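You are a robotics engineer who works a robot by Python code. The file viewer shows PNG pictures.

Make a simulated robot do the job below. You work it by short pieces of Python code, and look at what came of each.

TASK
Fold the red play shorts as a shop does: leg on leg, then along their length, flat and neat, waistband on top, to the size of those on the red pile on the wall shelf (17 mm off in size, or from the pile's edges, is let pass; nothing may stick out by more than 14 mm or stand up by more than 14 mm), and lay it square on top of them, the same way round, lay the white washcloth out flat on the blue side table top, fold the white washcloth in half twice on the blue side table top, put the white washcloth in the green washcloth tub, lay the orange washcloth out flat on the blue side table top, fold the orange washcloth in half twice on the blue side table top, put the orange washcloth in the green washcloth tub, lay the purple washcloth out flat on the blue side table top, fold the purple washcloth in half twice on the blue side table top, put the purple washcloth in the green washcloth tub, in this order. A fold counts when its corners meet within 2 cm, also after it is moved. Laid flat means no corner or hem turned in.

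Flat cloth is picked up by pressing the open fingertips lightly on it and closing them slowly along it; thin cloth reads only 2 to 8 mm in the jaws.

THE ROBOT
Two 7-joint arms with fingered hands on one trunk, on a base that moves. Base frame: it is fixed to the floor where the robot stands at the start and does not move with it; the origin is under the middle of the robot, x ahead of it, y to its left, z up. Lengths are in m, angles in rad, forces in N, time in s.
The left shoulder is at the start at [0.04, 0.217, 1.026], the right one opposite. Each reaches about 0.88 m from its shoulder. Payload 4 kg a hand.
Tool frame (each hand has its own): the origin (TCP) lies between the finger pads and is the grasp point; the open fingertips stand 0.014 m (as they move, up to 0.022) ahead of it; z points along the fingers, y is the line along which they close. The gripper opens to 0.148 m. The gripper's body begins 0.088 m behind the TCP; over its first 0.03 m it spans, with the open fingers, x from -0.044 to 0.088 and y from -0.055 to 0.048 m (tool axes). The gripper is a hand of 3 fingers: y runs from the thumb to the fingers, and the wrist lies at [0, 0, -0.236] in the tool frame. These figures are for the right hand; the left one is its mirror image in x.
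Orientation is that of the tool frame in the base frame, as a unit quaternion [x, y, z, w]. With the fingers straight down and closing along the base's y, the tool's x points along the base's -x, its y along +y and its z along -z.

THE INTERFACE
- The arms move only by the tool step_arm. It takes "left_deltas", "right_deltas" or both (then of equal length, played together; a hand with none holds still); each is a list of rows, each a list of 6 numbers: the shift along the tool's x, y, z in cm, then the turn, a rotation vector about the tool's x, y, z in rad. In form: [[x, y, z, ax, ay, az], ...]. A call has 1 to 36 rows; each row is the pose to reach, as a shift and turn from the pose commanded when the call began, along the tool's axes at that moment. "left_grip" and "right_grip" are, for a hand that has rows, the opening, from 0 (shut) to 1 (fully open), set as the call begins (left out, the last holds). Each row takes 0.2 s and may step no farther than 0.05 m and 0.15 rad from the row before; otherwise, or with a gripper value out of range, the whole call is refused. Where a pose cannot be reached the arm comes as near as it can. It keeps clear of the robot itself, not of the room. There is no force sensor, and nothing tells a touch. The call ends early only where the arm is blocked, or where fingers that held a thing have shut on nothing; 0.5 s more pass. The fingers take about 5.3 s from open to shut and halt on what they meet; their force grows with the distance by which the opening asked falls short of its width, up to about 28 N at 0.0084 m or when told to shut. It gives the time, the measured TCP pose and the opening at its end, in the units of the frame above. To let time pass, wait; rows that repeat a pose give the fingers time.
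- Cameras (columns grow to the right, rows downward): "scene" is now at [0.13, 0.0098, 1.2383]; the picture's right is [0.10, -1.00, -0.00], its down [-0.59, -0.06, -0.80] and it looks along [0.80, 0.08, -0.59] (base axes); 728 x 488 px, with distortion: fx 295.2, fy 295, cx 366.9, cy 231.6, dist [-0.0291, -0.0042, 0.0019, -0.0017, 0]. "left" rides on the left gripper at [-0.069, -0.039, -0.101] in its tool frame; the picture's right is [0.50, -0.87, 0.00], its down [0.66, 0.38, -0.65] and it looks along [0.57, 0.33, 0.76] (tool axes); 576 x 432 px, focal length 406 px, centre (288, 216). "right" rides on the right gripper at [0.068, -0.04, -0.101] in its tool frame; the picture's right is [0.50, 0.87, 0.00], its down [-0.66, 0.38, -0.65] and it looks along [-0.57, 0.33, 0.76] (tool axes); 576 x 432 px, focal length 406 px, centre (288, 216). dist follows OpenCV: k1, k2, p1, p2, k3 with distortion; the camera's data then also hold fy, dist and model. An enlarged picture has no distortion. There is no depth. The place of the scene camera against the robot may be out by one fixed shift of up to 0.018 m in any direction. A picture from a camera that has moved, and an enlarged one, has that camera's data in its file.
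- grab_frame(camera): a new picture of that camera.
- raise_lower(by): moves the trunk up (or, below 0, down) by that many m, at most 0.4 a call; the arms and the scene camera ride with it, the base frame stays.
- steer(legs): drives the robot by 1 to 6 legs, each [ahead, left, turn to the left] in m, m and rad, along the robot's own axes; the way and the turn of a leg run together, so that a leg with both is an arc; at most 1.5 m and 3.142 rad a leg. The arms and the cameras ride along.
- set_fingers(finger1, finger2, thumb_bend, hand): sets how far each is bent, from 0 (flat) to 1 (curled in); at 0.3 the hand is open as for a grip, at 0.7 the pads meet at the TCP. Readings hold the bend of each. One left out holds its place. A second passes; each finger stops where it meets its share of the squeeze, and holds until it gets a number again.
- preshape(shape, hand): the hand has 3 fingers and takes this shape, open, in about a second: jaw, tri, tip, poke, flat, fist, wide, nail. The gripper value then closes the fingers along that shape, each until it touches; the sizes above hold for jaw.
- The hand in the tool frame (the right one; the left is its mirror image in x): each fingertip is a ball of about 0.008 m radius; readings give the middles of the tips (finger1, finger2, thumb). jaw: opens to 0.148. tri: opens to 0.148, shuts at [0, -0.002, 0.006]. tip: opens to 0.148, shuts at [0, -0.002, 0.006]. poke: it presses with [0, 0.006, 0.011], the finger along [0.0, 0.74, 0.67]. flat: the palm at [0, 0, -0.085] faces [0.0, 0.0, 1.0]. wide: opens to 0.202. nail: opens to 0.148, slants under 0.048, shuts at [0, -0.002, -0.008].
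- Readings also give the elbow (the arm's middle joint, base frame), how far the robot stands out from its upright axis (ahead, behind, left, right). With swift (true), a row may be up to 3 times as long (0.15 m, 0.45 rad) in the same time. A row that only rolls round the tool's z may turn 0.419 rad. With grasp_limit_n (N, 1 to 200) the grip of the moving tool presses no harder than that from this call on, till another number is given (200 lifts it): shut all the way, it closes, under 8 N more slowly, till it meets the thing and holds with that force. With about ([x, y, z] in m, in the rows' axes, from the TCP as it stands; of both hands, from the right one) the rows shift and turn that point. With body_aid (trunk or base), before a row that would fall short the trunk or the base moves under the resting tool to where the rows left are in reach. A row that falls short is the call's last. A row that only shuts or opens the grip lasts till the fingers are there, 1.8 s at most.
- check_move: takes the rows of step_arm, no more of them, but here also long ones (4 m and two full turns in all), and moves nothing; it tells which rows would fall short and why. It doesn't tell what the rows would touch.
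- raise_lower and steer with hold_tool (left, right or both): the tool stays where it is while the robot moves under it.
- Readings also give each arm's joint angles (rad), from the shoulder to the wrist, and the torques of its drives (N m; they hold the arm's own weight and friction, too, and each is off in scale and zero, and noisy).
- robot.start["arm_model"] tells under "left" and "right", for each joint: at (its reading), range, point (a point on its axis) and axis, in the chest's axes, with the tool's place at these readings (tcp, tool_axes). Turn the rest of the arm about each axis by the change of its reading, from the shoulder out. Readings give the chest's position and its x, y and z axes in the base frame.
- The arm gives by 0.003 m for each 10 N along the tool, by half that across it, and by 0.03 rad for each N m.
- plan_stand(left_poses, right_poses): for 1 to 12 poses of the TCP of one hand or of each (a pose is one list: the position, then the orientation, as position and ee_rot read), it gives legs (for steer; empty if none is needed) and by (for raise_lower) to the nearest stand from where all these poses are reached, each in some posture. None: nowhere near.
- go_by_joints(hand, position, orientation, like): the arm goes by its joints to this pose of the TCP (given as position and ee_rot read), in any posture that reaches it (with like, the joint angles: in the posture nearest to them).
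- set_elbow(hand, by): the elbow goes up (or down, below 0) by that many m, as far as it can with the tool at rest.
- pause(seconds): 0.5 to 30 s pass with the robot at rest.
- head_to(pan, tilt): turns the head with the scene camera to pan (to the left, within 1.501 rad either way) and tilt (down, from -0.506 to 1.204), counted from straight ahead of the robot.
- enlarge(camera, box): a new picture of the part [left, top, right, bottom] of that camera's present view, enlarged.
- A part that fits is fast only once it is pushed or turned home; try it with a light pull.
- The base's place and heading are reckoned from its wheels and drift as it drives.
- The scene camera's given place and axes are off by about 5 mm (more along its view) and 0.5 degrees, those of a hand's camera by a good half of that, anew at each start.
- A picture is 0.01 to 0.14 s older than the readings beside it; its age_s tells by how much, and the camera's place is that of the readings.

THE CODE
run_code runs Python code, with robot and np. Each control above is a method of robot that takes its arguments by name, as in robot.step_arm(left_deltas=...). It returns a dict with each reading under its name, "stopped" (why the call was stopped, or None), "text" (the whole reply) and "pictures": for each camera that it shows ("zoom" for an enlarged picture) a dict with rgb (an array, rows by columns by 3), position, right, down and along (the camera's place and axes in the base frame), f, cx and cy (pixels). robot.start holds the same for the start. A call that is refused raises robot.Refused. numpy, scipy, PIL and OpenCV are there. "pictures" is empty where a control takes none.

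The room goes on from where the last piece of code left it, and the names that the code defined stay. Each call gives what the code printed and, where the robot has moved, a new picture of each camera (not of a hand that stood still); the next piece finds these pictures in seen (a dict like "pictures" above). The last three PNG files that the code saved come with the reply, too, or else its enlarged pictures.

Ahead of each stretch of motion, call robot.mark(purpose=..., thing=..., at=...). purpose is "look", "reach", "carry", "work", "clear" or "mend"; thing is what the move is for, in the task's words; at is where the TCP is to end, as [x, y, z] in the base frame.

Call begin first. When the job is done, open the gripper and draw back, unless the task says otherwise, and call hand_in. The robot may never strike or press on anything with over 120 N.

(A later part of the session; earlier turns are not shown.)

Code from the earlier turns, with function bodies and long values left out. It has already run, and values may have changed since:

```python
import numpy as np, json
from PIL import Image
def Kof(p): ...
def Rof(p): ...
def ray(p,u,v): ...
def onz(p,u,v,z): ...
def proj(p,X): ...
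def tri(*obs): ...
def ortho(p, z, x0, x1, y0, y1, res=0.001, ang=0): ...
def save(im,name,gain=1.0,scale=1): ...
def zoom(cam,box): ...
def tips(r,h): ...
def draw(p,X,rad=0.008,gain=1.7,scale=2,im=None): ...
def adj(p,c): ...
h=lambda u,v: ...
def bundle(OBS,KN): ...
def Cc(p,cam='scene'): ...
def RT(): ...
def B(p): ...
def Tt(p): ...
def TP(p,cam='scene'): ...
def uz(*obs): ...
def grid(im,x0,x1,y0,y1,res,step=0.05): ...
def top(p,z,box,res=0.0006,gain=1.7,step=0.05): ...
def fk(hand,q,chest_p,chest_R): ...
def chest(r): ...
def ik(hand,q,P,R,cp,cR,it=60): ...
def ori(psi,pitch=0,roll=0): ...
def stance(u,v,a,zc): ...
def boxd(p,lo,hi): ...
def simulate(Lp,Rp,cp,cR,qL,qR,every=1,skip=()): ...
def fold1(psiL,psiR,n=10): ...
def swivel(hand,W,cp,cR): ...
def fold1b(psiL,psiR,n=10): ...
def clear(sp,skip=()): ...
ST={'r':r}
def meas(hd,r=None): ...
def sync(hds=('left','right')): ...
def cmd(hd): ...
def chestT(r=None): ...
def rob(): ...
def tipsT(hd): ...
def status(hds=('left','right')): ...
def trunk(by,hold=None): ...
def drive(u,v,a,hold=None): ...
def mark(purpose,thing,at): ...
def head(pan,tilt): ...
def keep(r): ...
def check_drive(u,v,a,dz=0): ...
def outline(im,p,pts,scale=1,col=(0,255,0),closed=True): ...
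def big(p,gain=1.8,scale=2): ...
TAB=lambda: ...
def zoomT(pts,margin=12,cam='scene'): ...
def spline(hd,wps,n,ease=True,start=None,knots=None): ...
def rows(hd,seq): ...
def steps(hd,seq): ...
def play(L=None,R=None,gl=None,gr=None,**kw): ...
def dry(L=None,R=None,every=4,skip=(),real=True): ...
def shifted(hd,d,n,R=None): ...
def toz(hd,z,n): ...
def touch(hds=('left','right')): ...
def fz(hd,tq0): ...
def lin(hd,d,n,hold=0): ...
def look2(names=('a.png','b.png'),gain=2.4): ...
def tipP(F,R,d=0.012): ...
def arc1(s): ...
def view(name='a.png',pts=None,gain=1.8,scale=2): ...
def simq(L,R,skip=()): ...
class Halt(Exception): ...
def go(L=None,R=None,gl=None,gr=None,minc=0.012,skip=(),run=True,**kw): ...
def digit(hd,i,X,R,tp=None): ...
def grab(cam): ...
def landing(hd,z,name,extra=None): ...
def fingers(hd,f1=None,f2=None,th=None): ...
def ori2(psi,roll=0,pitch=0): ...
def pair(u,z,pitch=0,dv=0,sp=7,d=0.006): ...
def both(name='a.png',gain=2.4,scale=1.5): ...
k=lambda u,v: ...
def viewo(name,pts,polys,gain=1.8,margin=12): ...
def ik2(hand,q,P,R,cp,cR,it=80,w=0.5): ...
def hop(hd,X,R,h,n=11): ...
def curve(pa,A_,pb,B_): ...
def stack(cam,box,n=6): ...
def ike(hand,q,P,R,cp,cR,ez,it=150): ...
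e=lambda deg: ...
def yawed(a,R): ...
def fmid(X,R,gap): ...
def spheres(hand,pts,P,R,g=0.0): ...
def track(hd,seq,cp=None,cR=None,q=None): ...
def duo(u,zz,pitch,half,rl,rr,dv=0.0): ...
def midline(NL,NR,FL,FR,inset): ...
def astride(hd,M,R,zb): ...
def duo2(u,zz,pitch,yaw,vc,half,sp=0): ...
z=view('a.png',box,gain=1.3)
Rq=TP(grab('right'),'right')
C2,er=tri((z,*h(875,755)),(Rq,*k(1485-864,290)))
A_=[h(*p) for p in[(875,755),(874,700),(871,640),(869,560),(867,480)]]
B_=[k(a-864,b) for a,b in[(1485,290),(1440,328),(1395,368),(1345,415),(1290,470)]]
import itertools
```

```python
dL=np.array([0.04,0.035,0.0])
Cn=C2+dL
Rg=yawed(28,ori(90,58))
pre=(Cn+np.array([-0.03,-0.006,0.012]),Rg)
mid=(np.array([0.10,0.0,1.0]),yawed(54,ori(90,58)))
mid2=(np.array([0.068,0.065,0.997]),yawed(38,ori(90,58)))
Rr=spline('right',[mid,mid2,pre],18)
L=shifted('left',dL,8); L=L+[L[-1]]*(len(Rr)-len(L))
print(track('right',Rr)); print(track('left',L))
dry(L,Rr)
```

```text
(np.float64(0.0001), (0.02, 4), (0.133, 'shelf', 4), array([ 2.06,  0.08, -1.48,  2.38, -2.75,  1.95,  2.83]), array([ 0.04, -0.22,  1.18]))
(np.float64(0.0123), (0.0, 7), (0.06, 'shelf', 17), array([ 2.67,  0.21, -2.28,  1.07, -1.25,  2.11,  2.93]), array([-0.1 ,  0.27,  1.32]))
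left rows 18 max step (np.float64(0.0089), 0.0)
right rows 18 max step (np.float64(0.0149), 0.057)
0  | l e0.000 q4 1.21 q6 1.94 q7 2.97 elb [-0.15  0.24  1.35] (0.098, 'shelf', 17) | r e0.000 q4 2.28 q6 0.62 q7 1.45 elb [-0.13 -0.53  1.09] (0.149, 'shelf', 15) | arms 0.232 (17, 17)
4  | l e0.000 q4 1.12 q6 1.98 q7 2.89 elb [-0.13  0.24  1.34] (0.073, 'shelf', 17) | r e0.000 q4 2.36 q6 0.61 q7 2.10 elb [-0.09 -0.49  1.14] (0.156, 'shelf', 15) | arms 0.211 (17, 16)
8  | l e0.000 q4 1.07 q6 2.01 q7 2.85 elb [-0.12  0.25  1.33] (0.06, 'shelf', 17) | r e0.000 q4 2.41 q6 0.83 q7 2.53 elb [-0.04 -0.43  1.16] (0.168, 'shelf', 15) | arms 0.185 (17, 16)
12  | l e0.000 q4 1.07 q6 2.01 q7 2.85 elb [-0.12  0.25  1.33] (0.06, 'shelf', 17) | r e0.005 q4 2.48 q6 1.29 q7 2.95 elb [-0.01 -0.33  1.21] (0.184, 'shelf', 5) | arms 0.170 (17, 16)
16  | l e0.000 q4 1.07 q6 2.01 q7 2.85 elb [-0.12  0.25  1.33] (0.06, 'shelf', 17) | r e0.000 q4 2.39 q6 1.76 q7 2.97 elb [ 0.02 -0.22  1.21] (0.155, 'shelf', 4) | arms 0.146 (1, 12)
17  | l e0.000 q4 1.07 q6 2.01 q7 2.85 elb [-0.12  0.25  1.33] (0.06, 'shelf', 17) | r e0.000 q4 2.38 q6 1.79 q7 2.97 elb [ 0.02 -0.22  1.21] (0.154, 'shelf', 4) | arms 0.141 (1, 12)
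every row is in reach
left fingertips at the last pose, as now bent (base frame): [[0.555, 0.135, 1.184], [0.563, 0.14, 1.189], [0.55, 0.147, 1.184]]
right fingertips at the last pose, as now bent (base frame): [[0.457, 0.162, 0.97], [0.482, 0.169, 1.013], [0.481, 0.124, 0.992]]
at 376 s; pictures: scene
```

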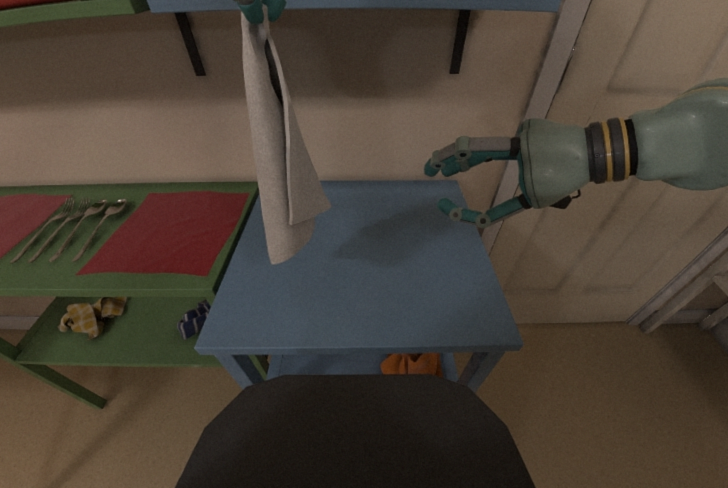

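```python
Rg=yawed(29,ori(90,55))
pre=(Cn+np.array([-0.03,-0.006,0.012]),Rg)
mid=(np.array([0.105,0.0,1.0]),yawed(54,ori(90,56)))
mid2=(np.array([0.07,0.066,0.997]),yawed(39,ori(90,54)))
Rr=spline('right',[mid,mid2,pre],16)
L=spline('left',[(cmd('left')[0]+dL,ori2(360,-4,8))],8); L=L+[L[-1]]*(len(Rr)-len(L))
mark('reach','white washcloth',pre[0])
go(L,Rr,gr=0.03/0.148)
status(); print(tipsT('right'))
z=view('a.png',[np.array([0.12,0.11+a,zz]) for a in(-0.12,0.12) for zz in(0.86,1.1)],gain=1.3); both('b.png',gain=1.8)
```

```text
plan: rows 16 room (0.06, 'shelf', 17, 'left', 7) arms (0.142, 1, 12, 15) ik 0.0002
left tcp [0.1487 0.1199 1.1907] err mm [-1.3 -0.1  0.7] rot 0.001 gap 0.0 bend [0.7, 0.75, 0.71] 
   q [2.712, 0.197, -2.339, 1.089, -1.185, 2.082, 3.016] elb [-0.114  0.271  1.325] (0.061, 'shelf', 17)
right tcp [0.0621 0.1053 0.9947] err mm [-1.1 -0.6  0.5] rot 0.004 gap 0.1461 bend [0.3, 0.3, 0.31] 
   q [2.162, 0.112, -1.531, 2.361, -2.573, 1.751, 2.929] elb [ 0.018 -0.224  1.209] (0.155, 'shelf', 4)
arms 0.151 t 380.0 chest z 1.003 robot [-0.3233 -0.0019 -0.004 ] stopped None
[[0.0099 0.1237 0.9328]
 [0.0819 0.1635 1.0489]
 [0.1063 0.0359 0.9919]]
at 382 s; pictures: scene, right, left, a.png, b.png
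```

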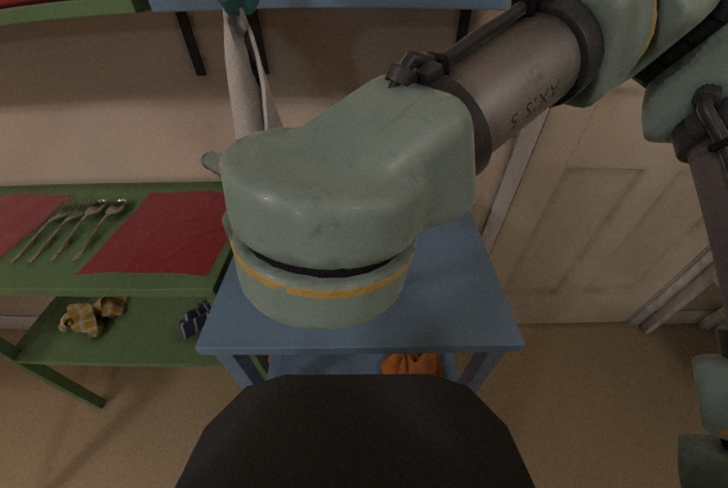

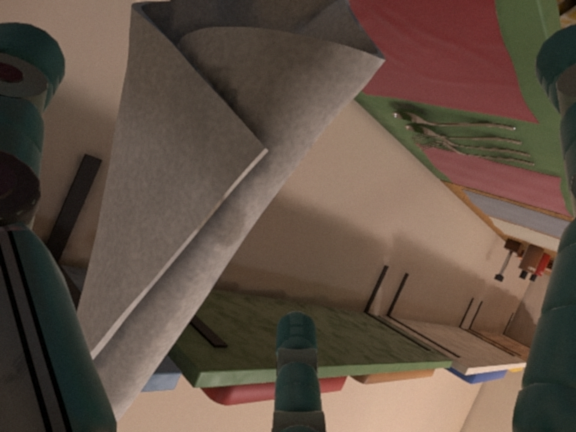

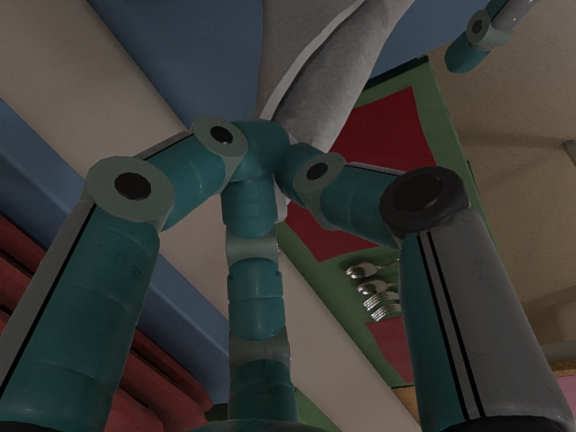

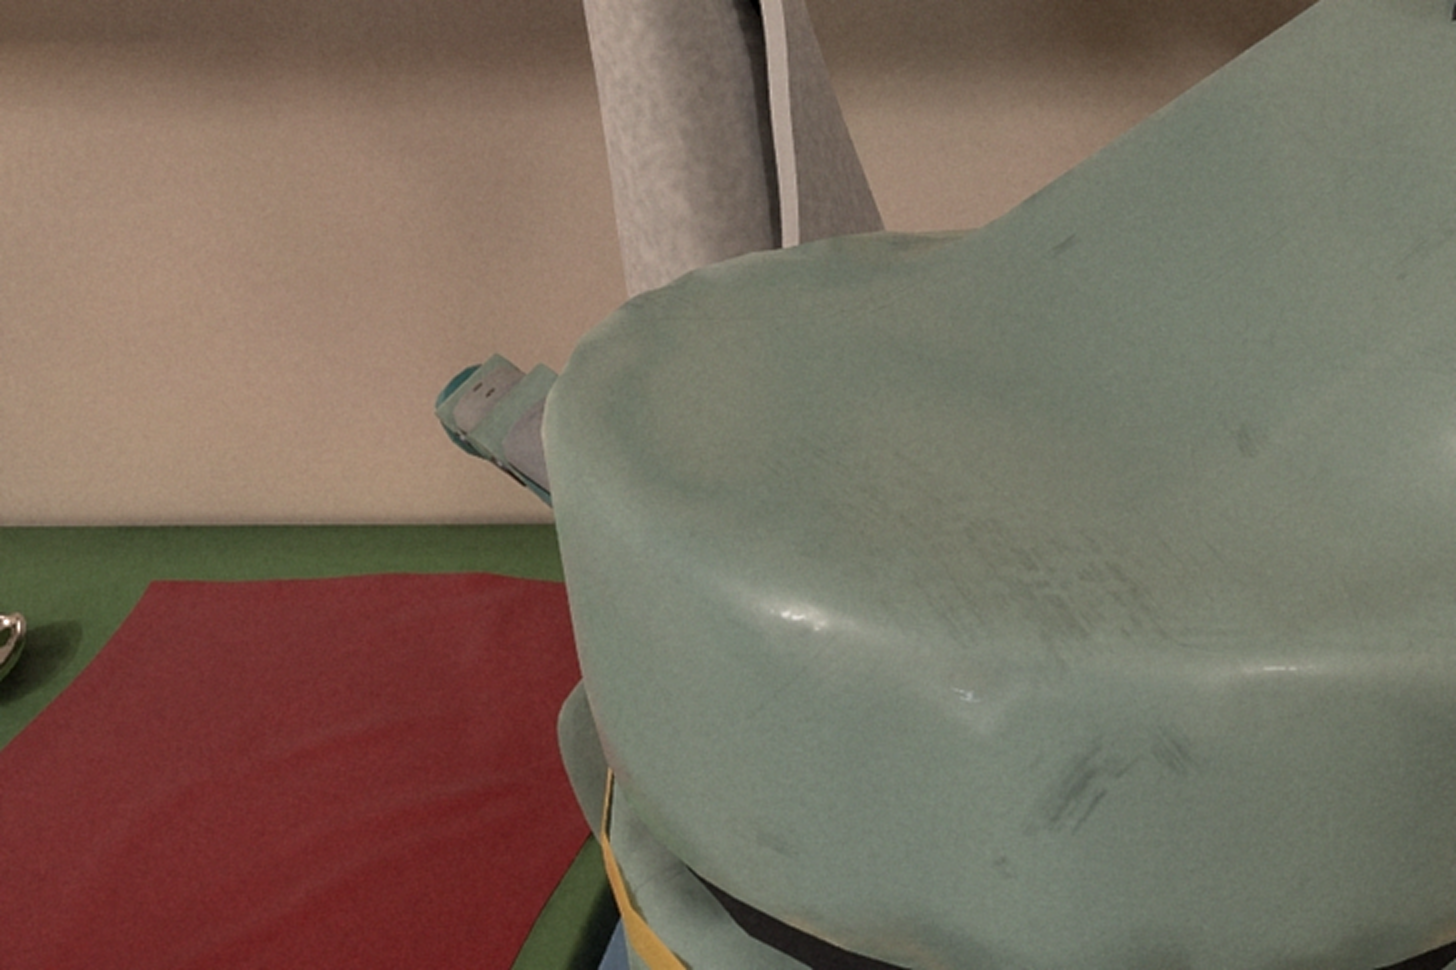

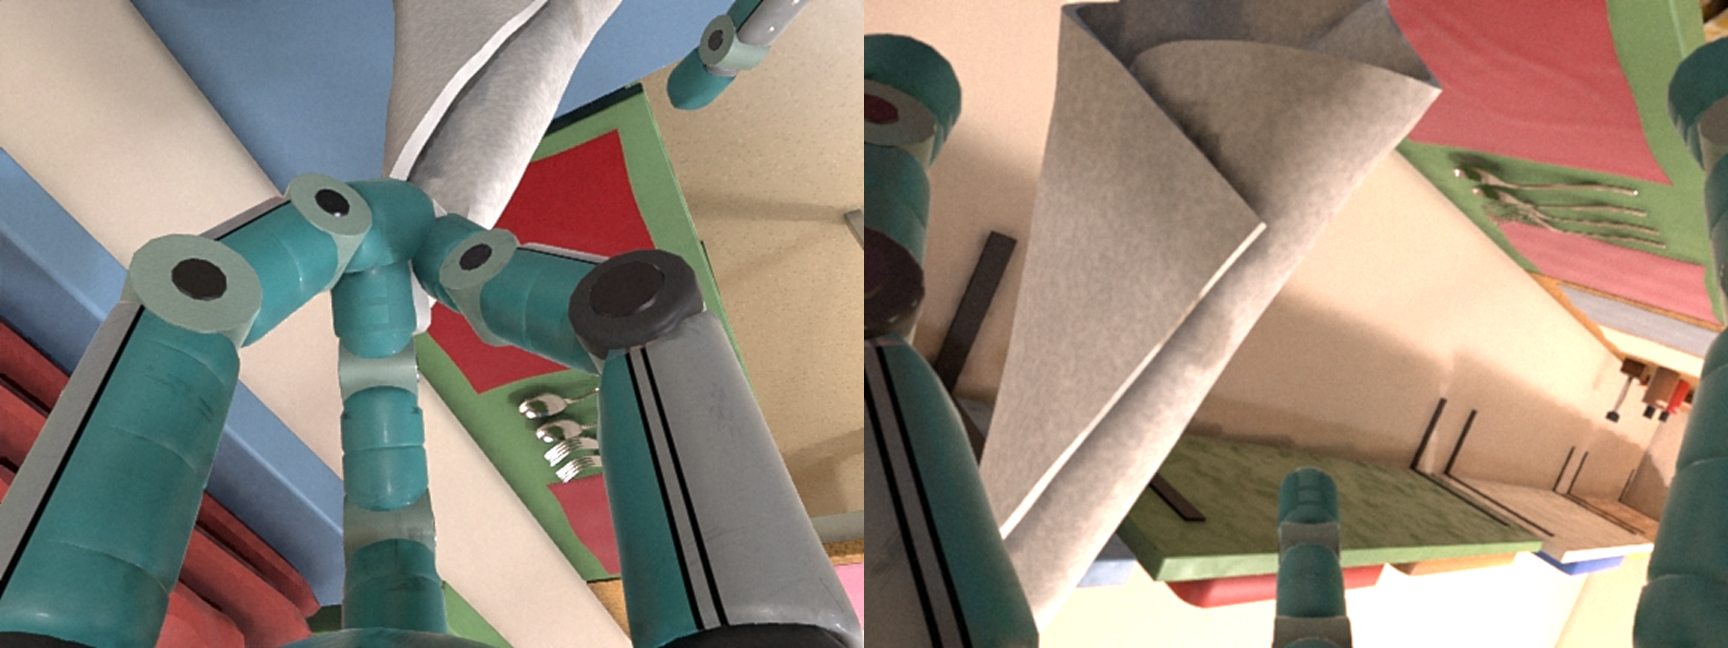

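```python
Rq=TP(grab('right'),'right'); Lq=TP(grab('left'),'left')
for zz in(0.978,0.982,0.986): print(zz,onz(Rq,*k(1265-864,226),zz))
# hem line from right cam + left cam
def curve2(pa,A_,pb,B_):
    Bd=np.vstack([np.linspace(p,q,40) for p,q in zip(B_[:-1],B_[1:])]); out=[]
    for a in A_:
        best=min((tri((pa,*a),(pb,*b)) for b in Bd),key=lambda t:t[1][0]); out.append(best[0]); print(np.round(a,1),best)
    return np.array(out)
A_=[k(a-864,b) for a,b in[(1200,302),(1150,362),(1100,420),(1050,478),(1010,525)]]
H=curve2(Rq,A_,Lq,[k(*p) for p in[(400,170),(420,130),(450,90),(480,55),(512,25),(540,0),(600,-45)]])
H2=curve2(Rq,A_[2:],z,[h(*p) for p in[(772,0),(783,80),(787,160),(790,245),(795,400)]])
p2=stack('left',[200,90,360,250],4); Image.fromarray(big(p2,1.8,1.5)).save('a.png')
s=TP(grab('scene')); c=np.array(proj(s,cmd('left')[0])).ravel()
p=stack('scene',[int(c[0]-40),0,int(c[0]+40),60],8); Image.fromarray(big(p,2.0,1.5)).save('b.png')
print(ST['r']['left_fingertips'])
```

```text
0.978 [0.1382 0.1548 0.978 ]
0.982 [0.1063 0.1261 0.982 ]
0.986 [0.0744 0.0975 0.986 ]
[223.8 201.2] (array([0.1073, 0.1164, 1.0092]), [0.0, 0.0])
[190.5 241.2] (array([0.1132, 0.1133, 1.0305]), [0.0001, 0.0001])
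[157.2 279.8] (array([0.1189, 0.11  , 1.0517]), [0.0, 0.0])
[123.8 318.5] (array([0.1271, 0.1078, 1.0745]), [0.0, 0.0])
[ 97.2 349.8] (array([0.1339, 0.1062, 1.0939]), [0.0, 0.0])
[157.2 279.8] (array([0.1192, 0.11  , 1.0519]), [0.0001, 0.0001])
[123.8 318.5] (array([0.1257, 0.107 , 1.0739]), [0.0, 0.0])
[ 97.2 349.8] (array([0.1318, 0.1049, 1.0926]), [0.0, 0.0])
[[-0.0111, -0.0022, 0.0054], [-0.0063, 0.0069, 0.0001], [0.0, -0.0055, 0.0046]]
at 382 s; pictures: a.png, b.png
```

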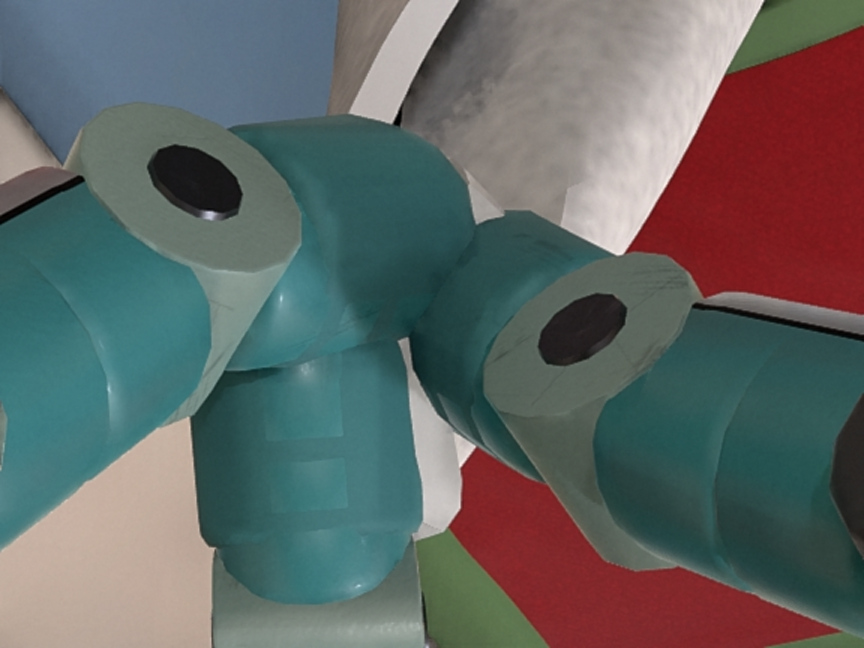

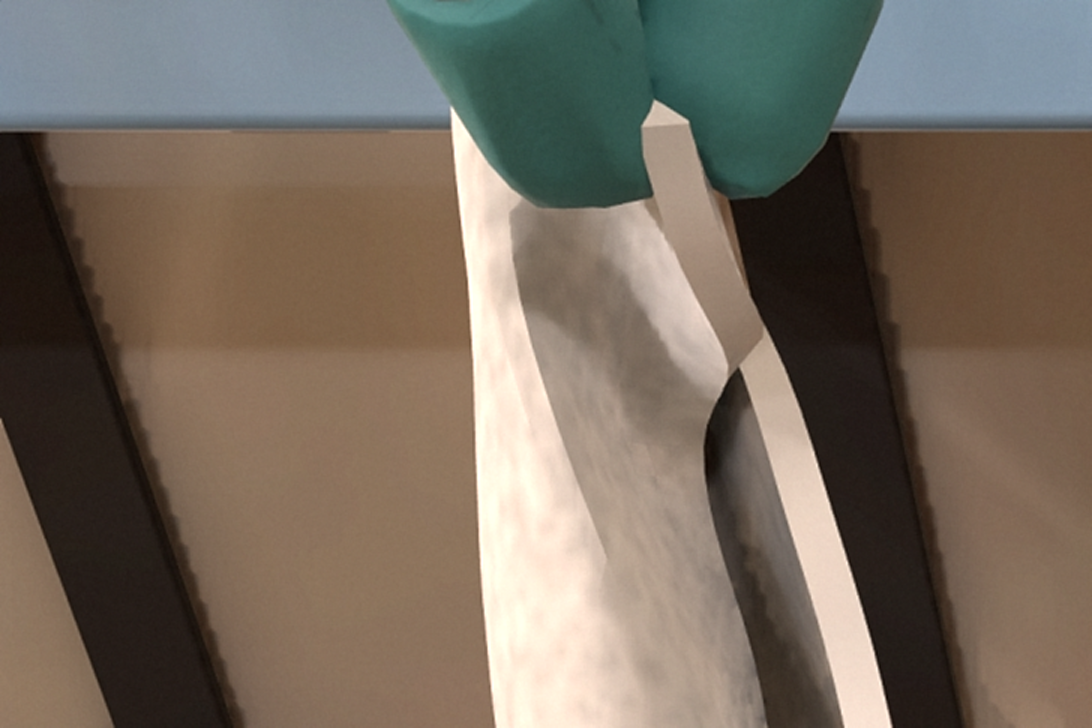

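```python
Cn=np.array([0.100,0.120,0.983])
def mid2f(X,R,y=0.0055): return (np.array(X,float)-R@np.array([0,y,0.006]),R)
mark('reach','white washcloth',[0.115,0.10,0.992])
fingers('right',0.68,0.68,0.56)
print(ST['r']['right_bend'],ST['r']['right_fingertips'],ST['r']['left_bend'])
if max(abs(np.array(ST['r']['right_bend'])-[0.68,0.68,0.56]))<0.02:
    Rr=spline('right',[mid2f([0.085,0.129,0.992],Rg),mid2f([0.103,0.1295,0.992],Rg)],6)
    go(R=Rr)
print(tipsT('right'))
both('b.png',gain=1.8)
```

```text
[0.62, 0.63, 0.56] [[0.018, 0.0097, 0.0084], [-0.0162, 0.0104, 0.0082], [0.0003, -0.0353, 0.0068]] [0.7, 0.75, 0.71]
[[0.0543 0.1122 0.9753]
 [0.071  0.1223 1.0033]
 [0.084  0.0772 0.9906]]
at 383 s; pictures: scene, right, b.png
```

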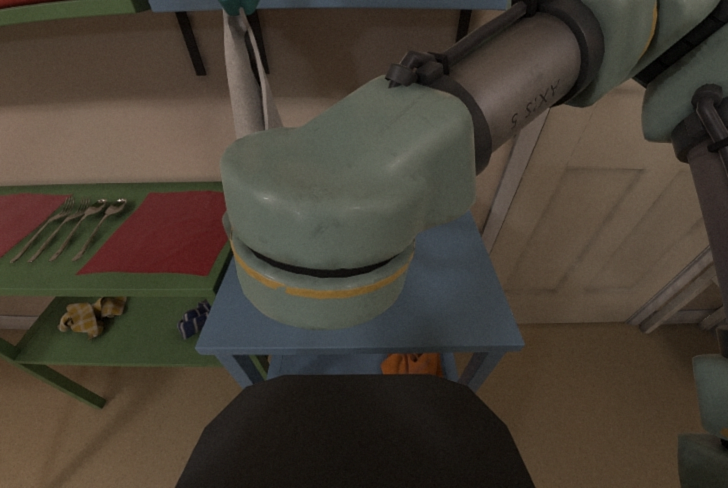

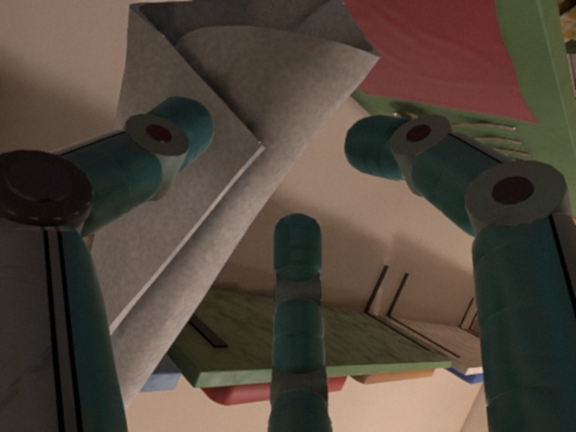

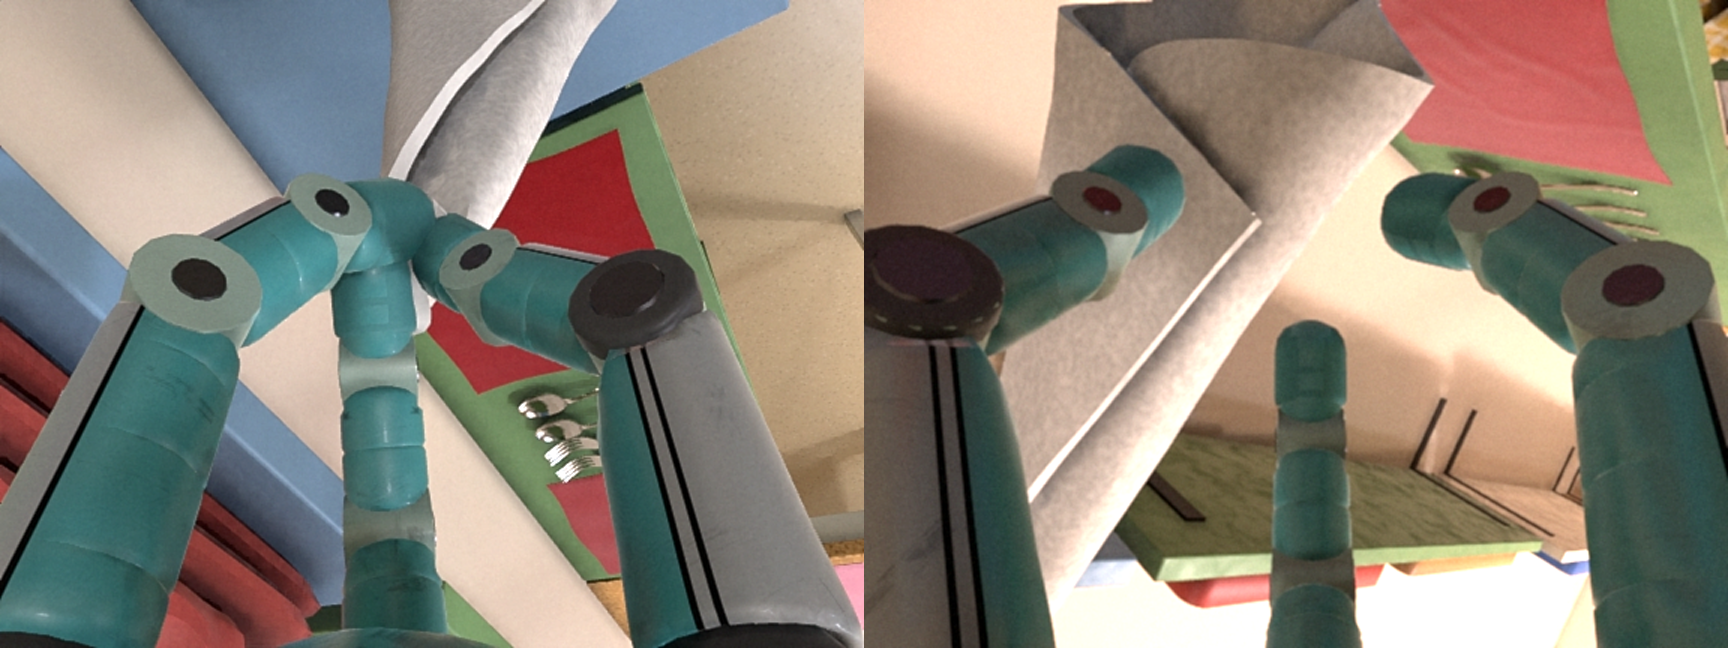

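```python
fingers('right',0.68,0.68,0.56)
print(ST['r']['right_bend'],ST['r']['right_fingertips'],ST['r']['left_bend'])
Rr=spline('right',[mid2f([0.085,0.129,0.992],Rg),mid2f([0.103,0.129,0.992],Rg)],6)
go(R=Rr)
print(tipsT('right'))
both('b.png',gain=1.8)
```

```text
[0.68, 0.67, 0.56] [[0.0095, 0.0057, 0.0062], [-0.0114, 0.0059, 0.0057], [-0.0003, -0.0338, 0.0061]] [0.7, 0.75, 0.71]
plan: rows 6 room (0.061, 'shelf', 17, 'left', 0) arms (0.122, 17, 15, 5) ik 0.0006
[[0.0973 0.1256 0.9852]
 [0.1074 0.1315 1.0026]
 [0.1214 0.0939 0.9932]]
at 387 s; pictures: scene, right, b.png
```

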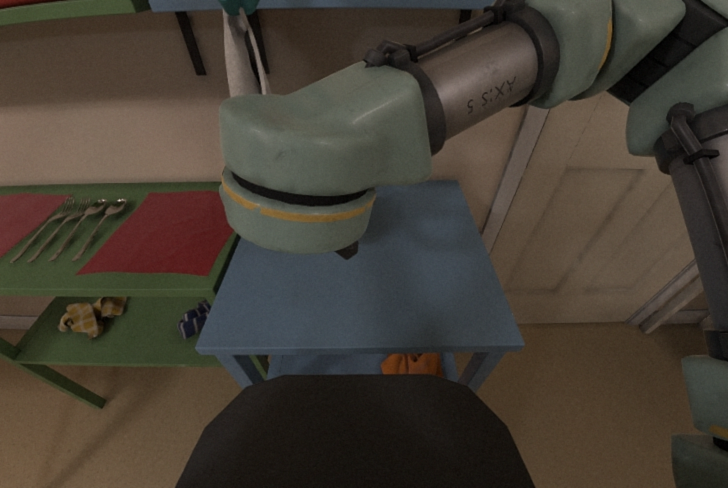

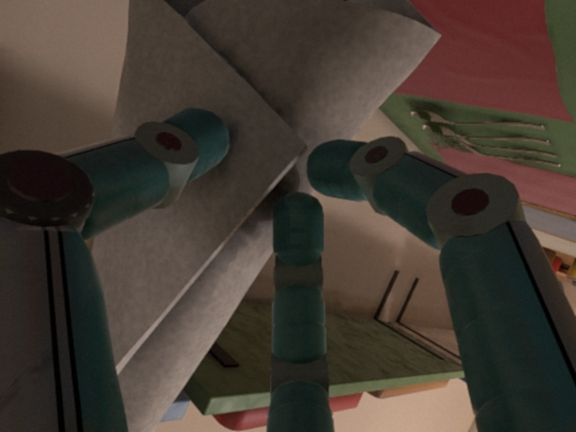

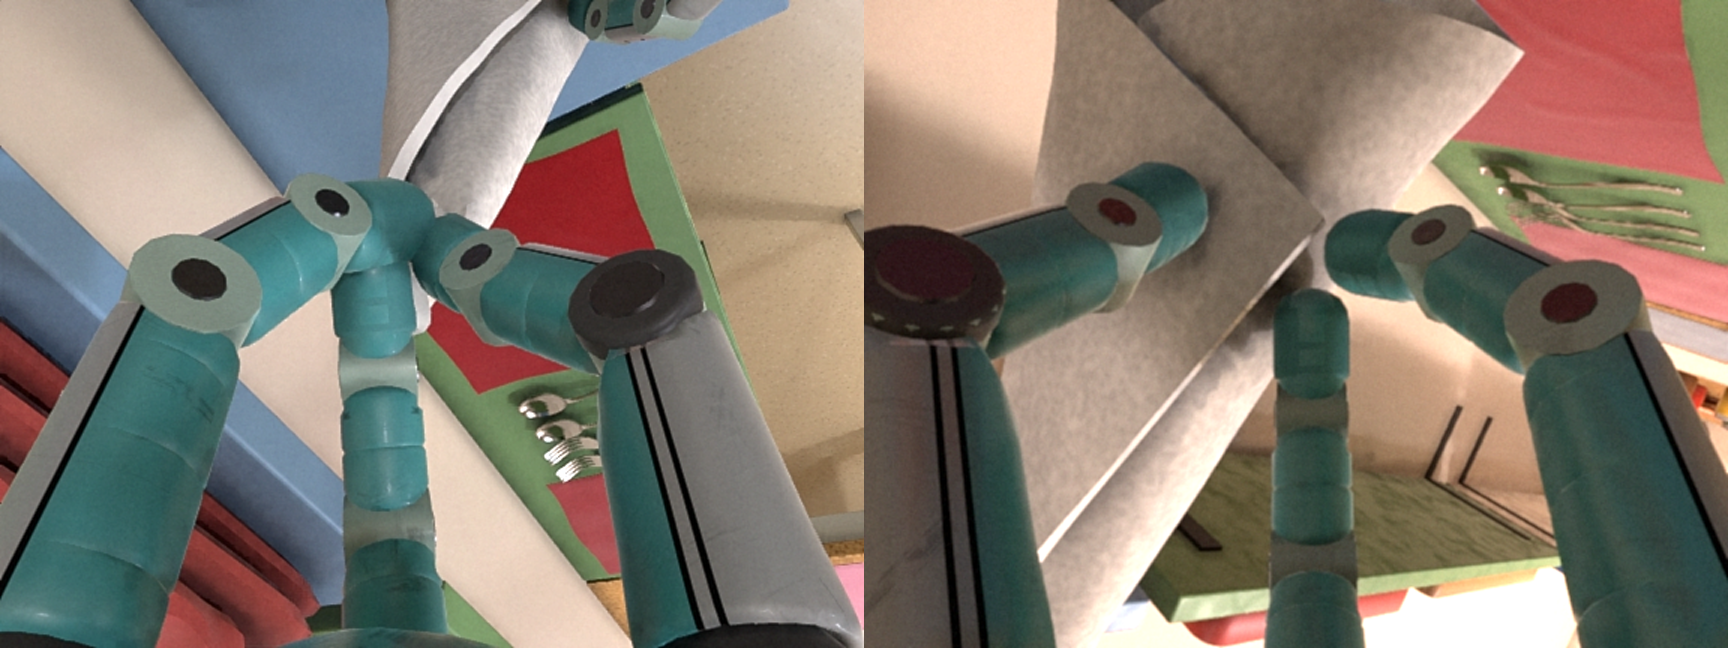

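```python
Rq=TP(grab('right'),'right'); Lq=TP(grab('left'),'left')
A_=[k(a-864,b) for a,b in[(1250,305),(1200,365),(1150,425),(1100,485),(1045,550)]]
H=curve2(Rq,A_,Lq,[k(*p) for p in[(400,170),(420,130),(450,88),(478,55),(505,25),(532,0),(590,-45)]])
for zz in(0.978,0.982,0.986): print(zz,onz(Rq,*k(1322-864,218),zz))
p2=stack('right',[220,90,400,270],4); Image.fromarray(big(p2,2.0,1.5)).save('a.png')
p2=stack('left',[300,0,480,120],4); Image.fromarray(big(p2,1.6,1.5)).save('b.png')
```

```text
[257.2 203.2] (array([0.1094, 0.1155, 1.0044]), [0.0001, 0.0001])
[223.8 243.2] (array([0.1136, 0.1131, 1.0209]), [0.0, 0.0])
[190.5 283.2] (array([0.1179, 0.1107, 1.0379]), [0.0, 0.0])
[157.2 323.2] (array([0.1227, 0.1084, 1.0554]), [0.0, 0.0])
[120.5 366.5] (array([0.1294, 0.1066, 1.0759]), [0.0, 0.0])
0.978 [0.1184 0.1346 0.978 ]
0.982 [0.0992 0.1144 0.982 ]
0.986 [0.08   0.0942 0.986 ]
at 387 s; pictures: a.png, b.png
```

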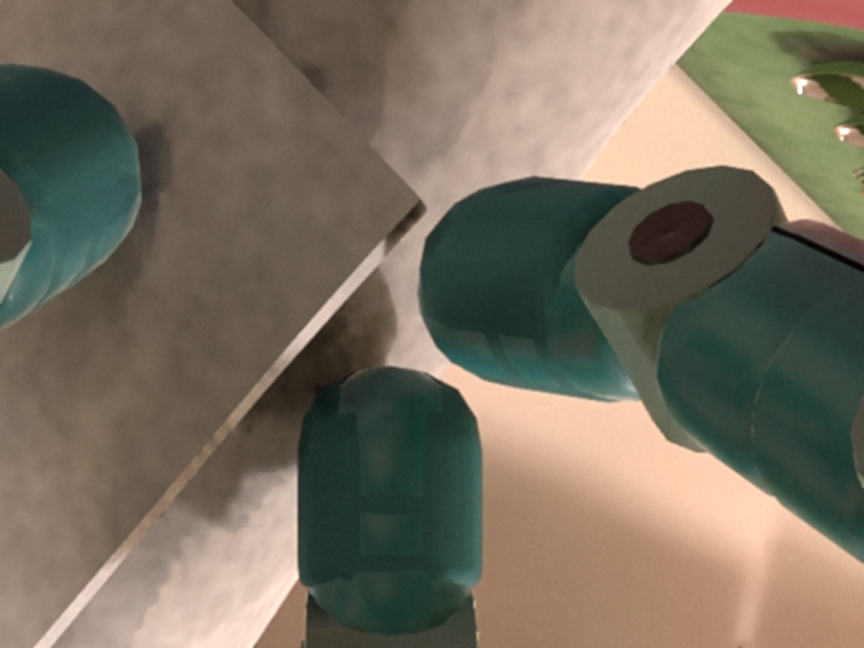

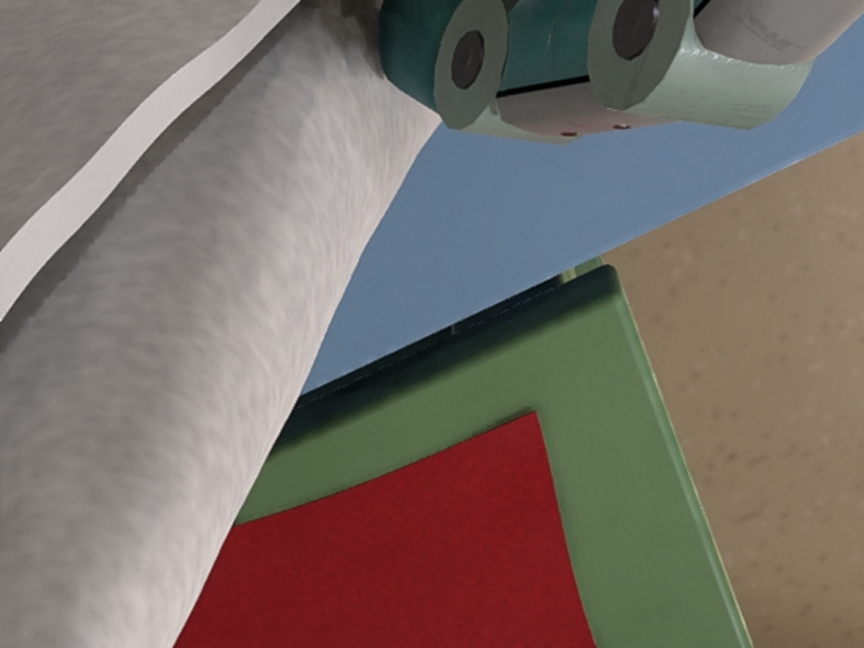

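```python
Rr=spline('right',[mid2f([0.114,0.1245,0.991],Rg),mid2f([0.120,0.113,0.990],Rg),mid2f([0.128,0.103,0.989],Rg)],7)
go(R=Rr)
print(tipsT('right'),ST['r']['left_bend'])
both('b.png',gain=1.8)
```

```text
plan: rows 7 room (0.061, 'shelf', 17, 'left', 0) arms (0.117, 17, 15, 2) ik 0.0006
[[0.1222 0.0999 0.9814]
 [0.1322 0.1057 0.9988]
 [0.1464 0.0681 0.9894]] [0.7, 0.75, 0.71]
at 389 s; pictures: scene, right, b.png
```

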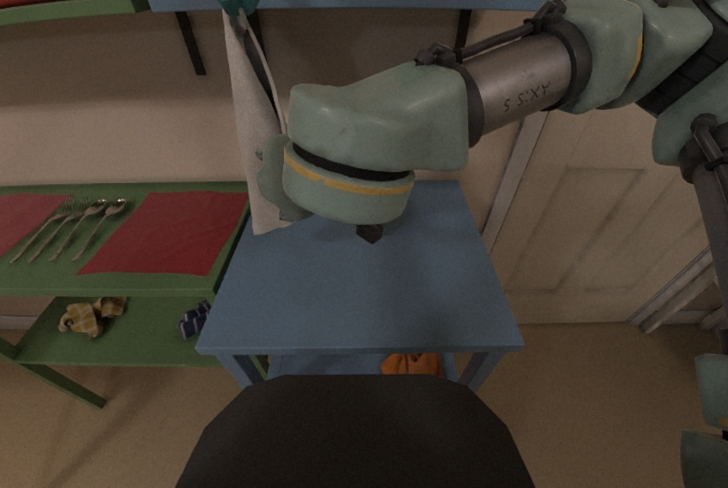

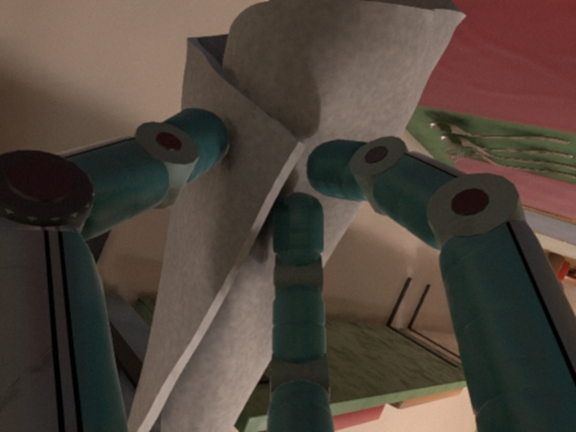

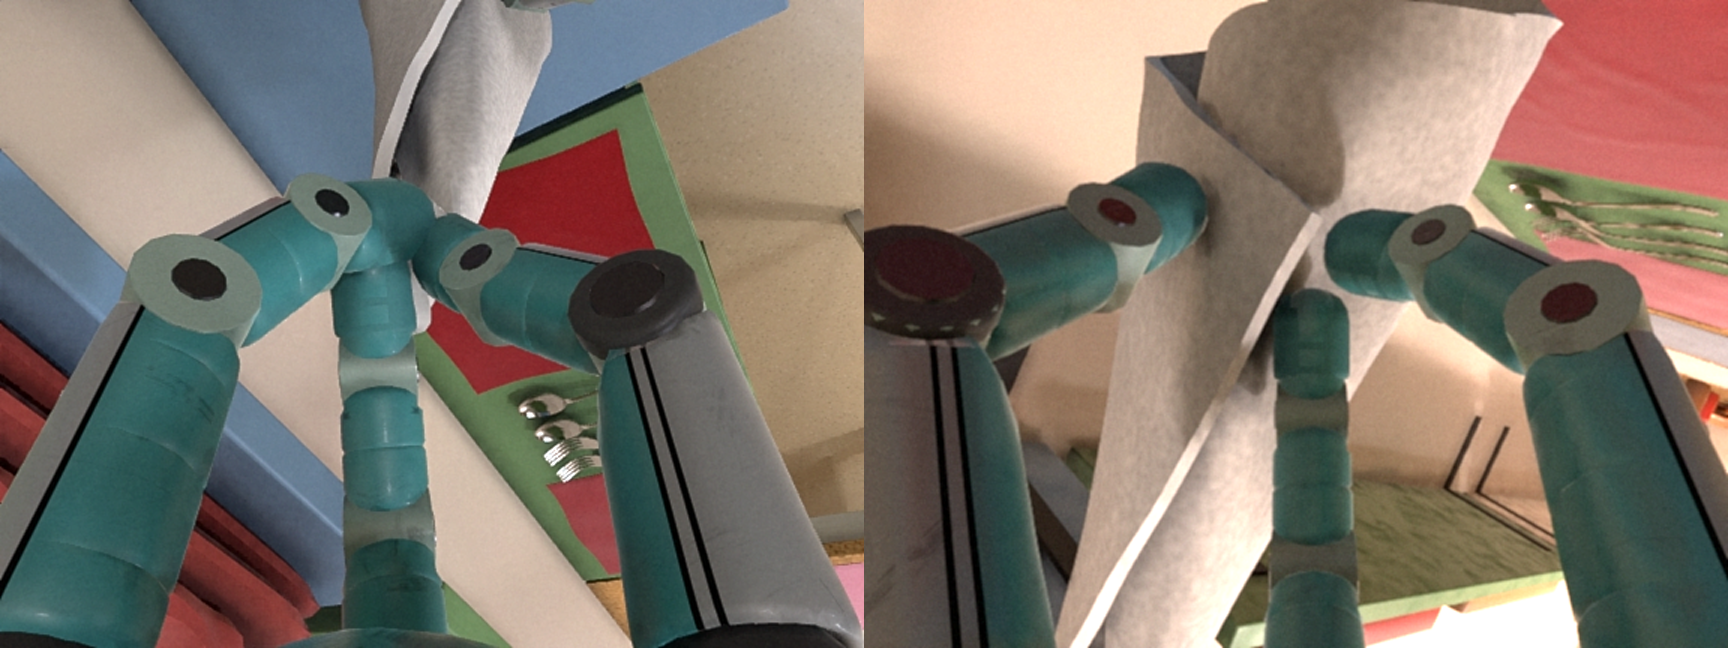

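```python
Rq=TP(grab('right'),'right'); Lq=TP(grab('left'),'left')
A_=[k(a-864,b) for a,b in[(1262,320),(1225,385),(1190,450),(1150,520),(1110,580)]]
H=curve2(Rq,A_,Lq,[k(*p) for p in[(380,170),(395,120),(412,75),(432,35),(452,0),(490,-70),(520,-130)]])
for zz in(0.976,0.979,0.982,0.985): print(zz,onz(Rq,*k(1316-864,212),zz))
P,R=meas('right')
print('tool', [np.round(R.T@(x-P),4) for x in H])
for zz in(0.976,0.979,0.982,0.985): print(np.round(R.T@(onz(Rq,*k(1316-864,212),zz)-P),4))
p2=stack('right',[180,70,380,270],4); Image.fromarray(big(p2,2.0,1.5)).save('a.png')
```

```text
[265.2 213.2] (array([0.1178, 0.0779, 1.002 ]), [0.0, 0.0])
[240.5 256.5] (array([0.1232, 0.0813, 1.0169]), [0.0, 0.0])
[217.2 299.8] (array([0.1276, 0.084 , 1.0329]), [0.0, 0.0])
[190.5 346.5] (array([0.1336, 0.0874, 1.0524]), [0.0, 0.0])
[163.8 386.5] (array([0.144 , 0.0932, 1.0742]), [0.0, 0.0])
0.976 [0.1352 0.0972 0.976 ]
0.979 [0.1211 0.0827 0.979 ]
0.982 [0.107  0.0683 0.982 ]
0.985 [0.0929 0.0538 0.985 ]
tool [array([ 0.001 , -0.0113, -0.0177]), array([-0.0149, -0.0109, -0.021 ]), array([-0.0309, -0.0107, -0.026 ]), array([-0.0509, -0.0106, -0.0314]), array([-0.0755, -0.0107, -0.0343])]
[ 0.0081 -0.003   0.0175]
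[ 0.0168 -0.0087 -0.0001]
[ 0.0255 -0.0144 -0.0177]
[ 0.0342 -0.0201 -0.0353]
at 389 s; pictures: a.png
```

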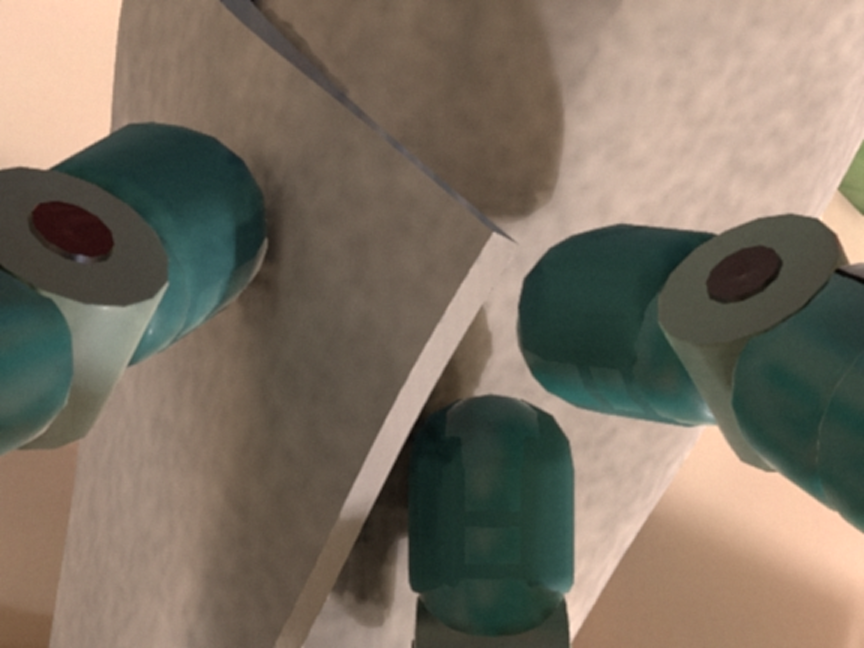

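```python
fingers('right',0.71,0.71,0.73)
print(ST['r']['right_bend'],ST['r']['right_finger_gap'],ST['r']['right_fingertips'],ST['r']['left_bend'])
both('b.png',gain=1.8)
```

```text
[0.7, 0.7, 0.69] 0.0042 [[0.0074, 0.0054, 0.0045], [-0.006, 0.0063, 0.0059], [0.0, -0.0124, 0.0072]] [0.7, 0.75, 0.71]
at 391 s; pictures: scene, right, b.png
```

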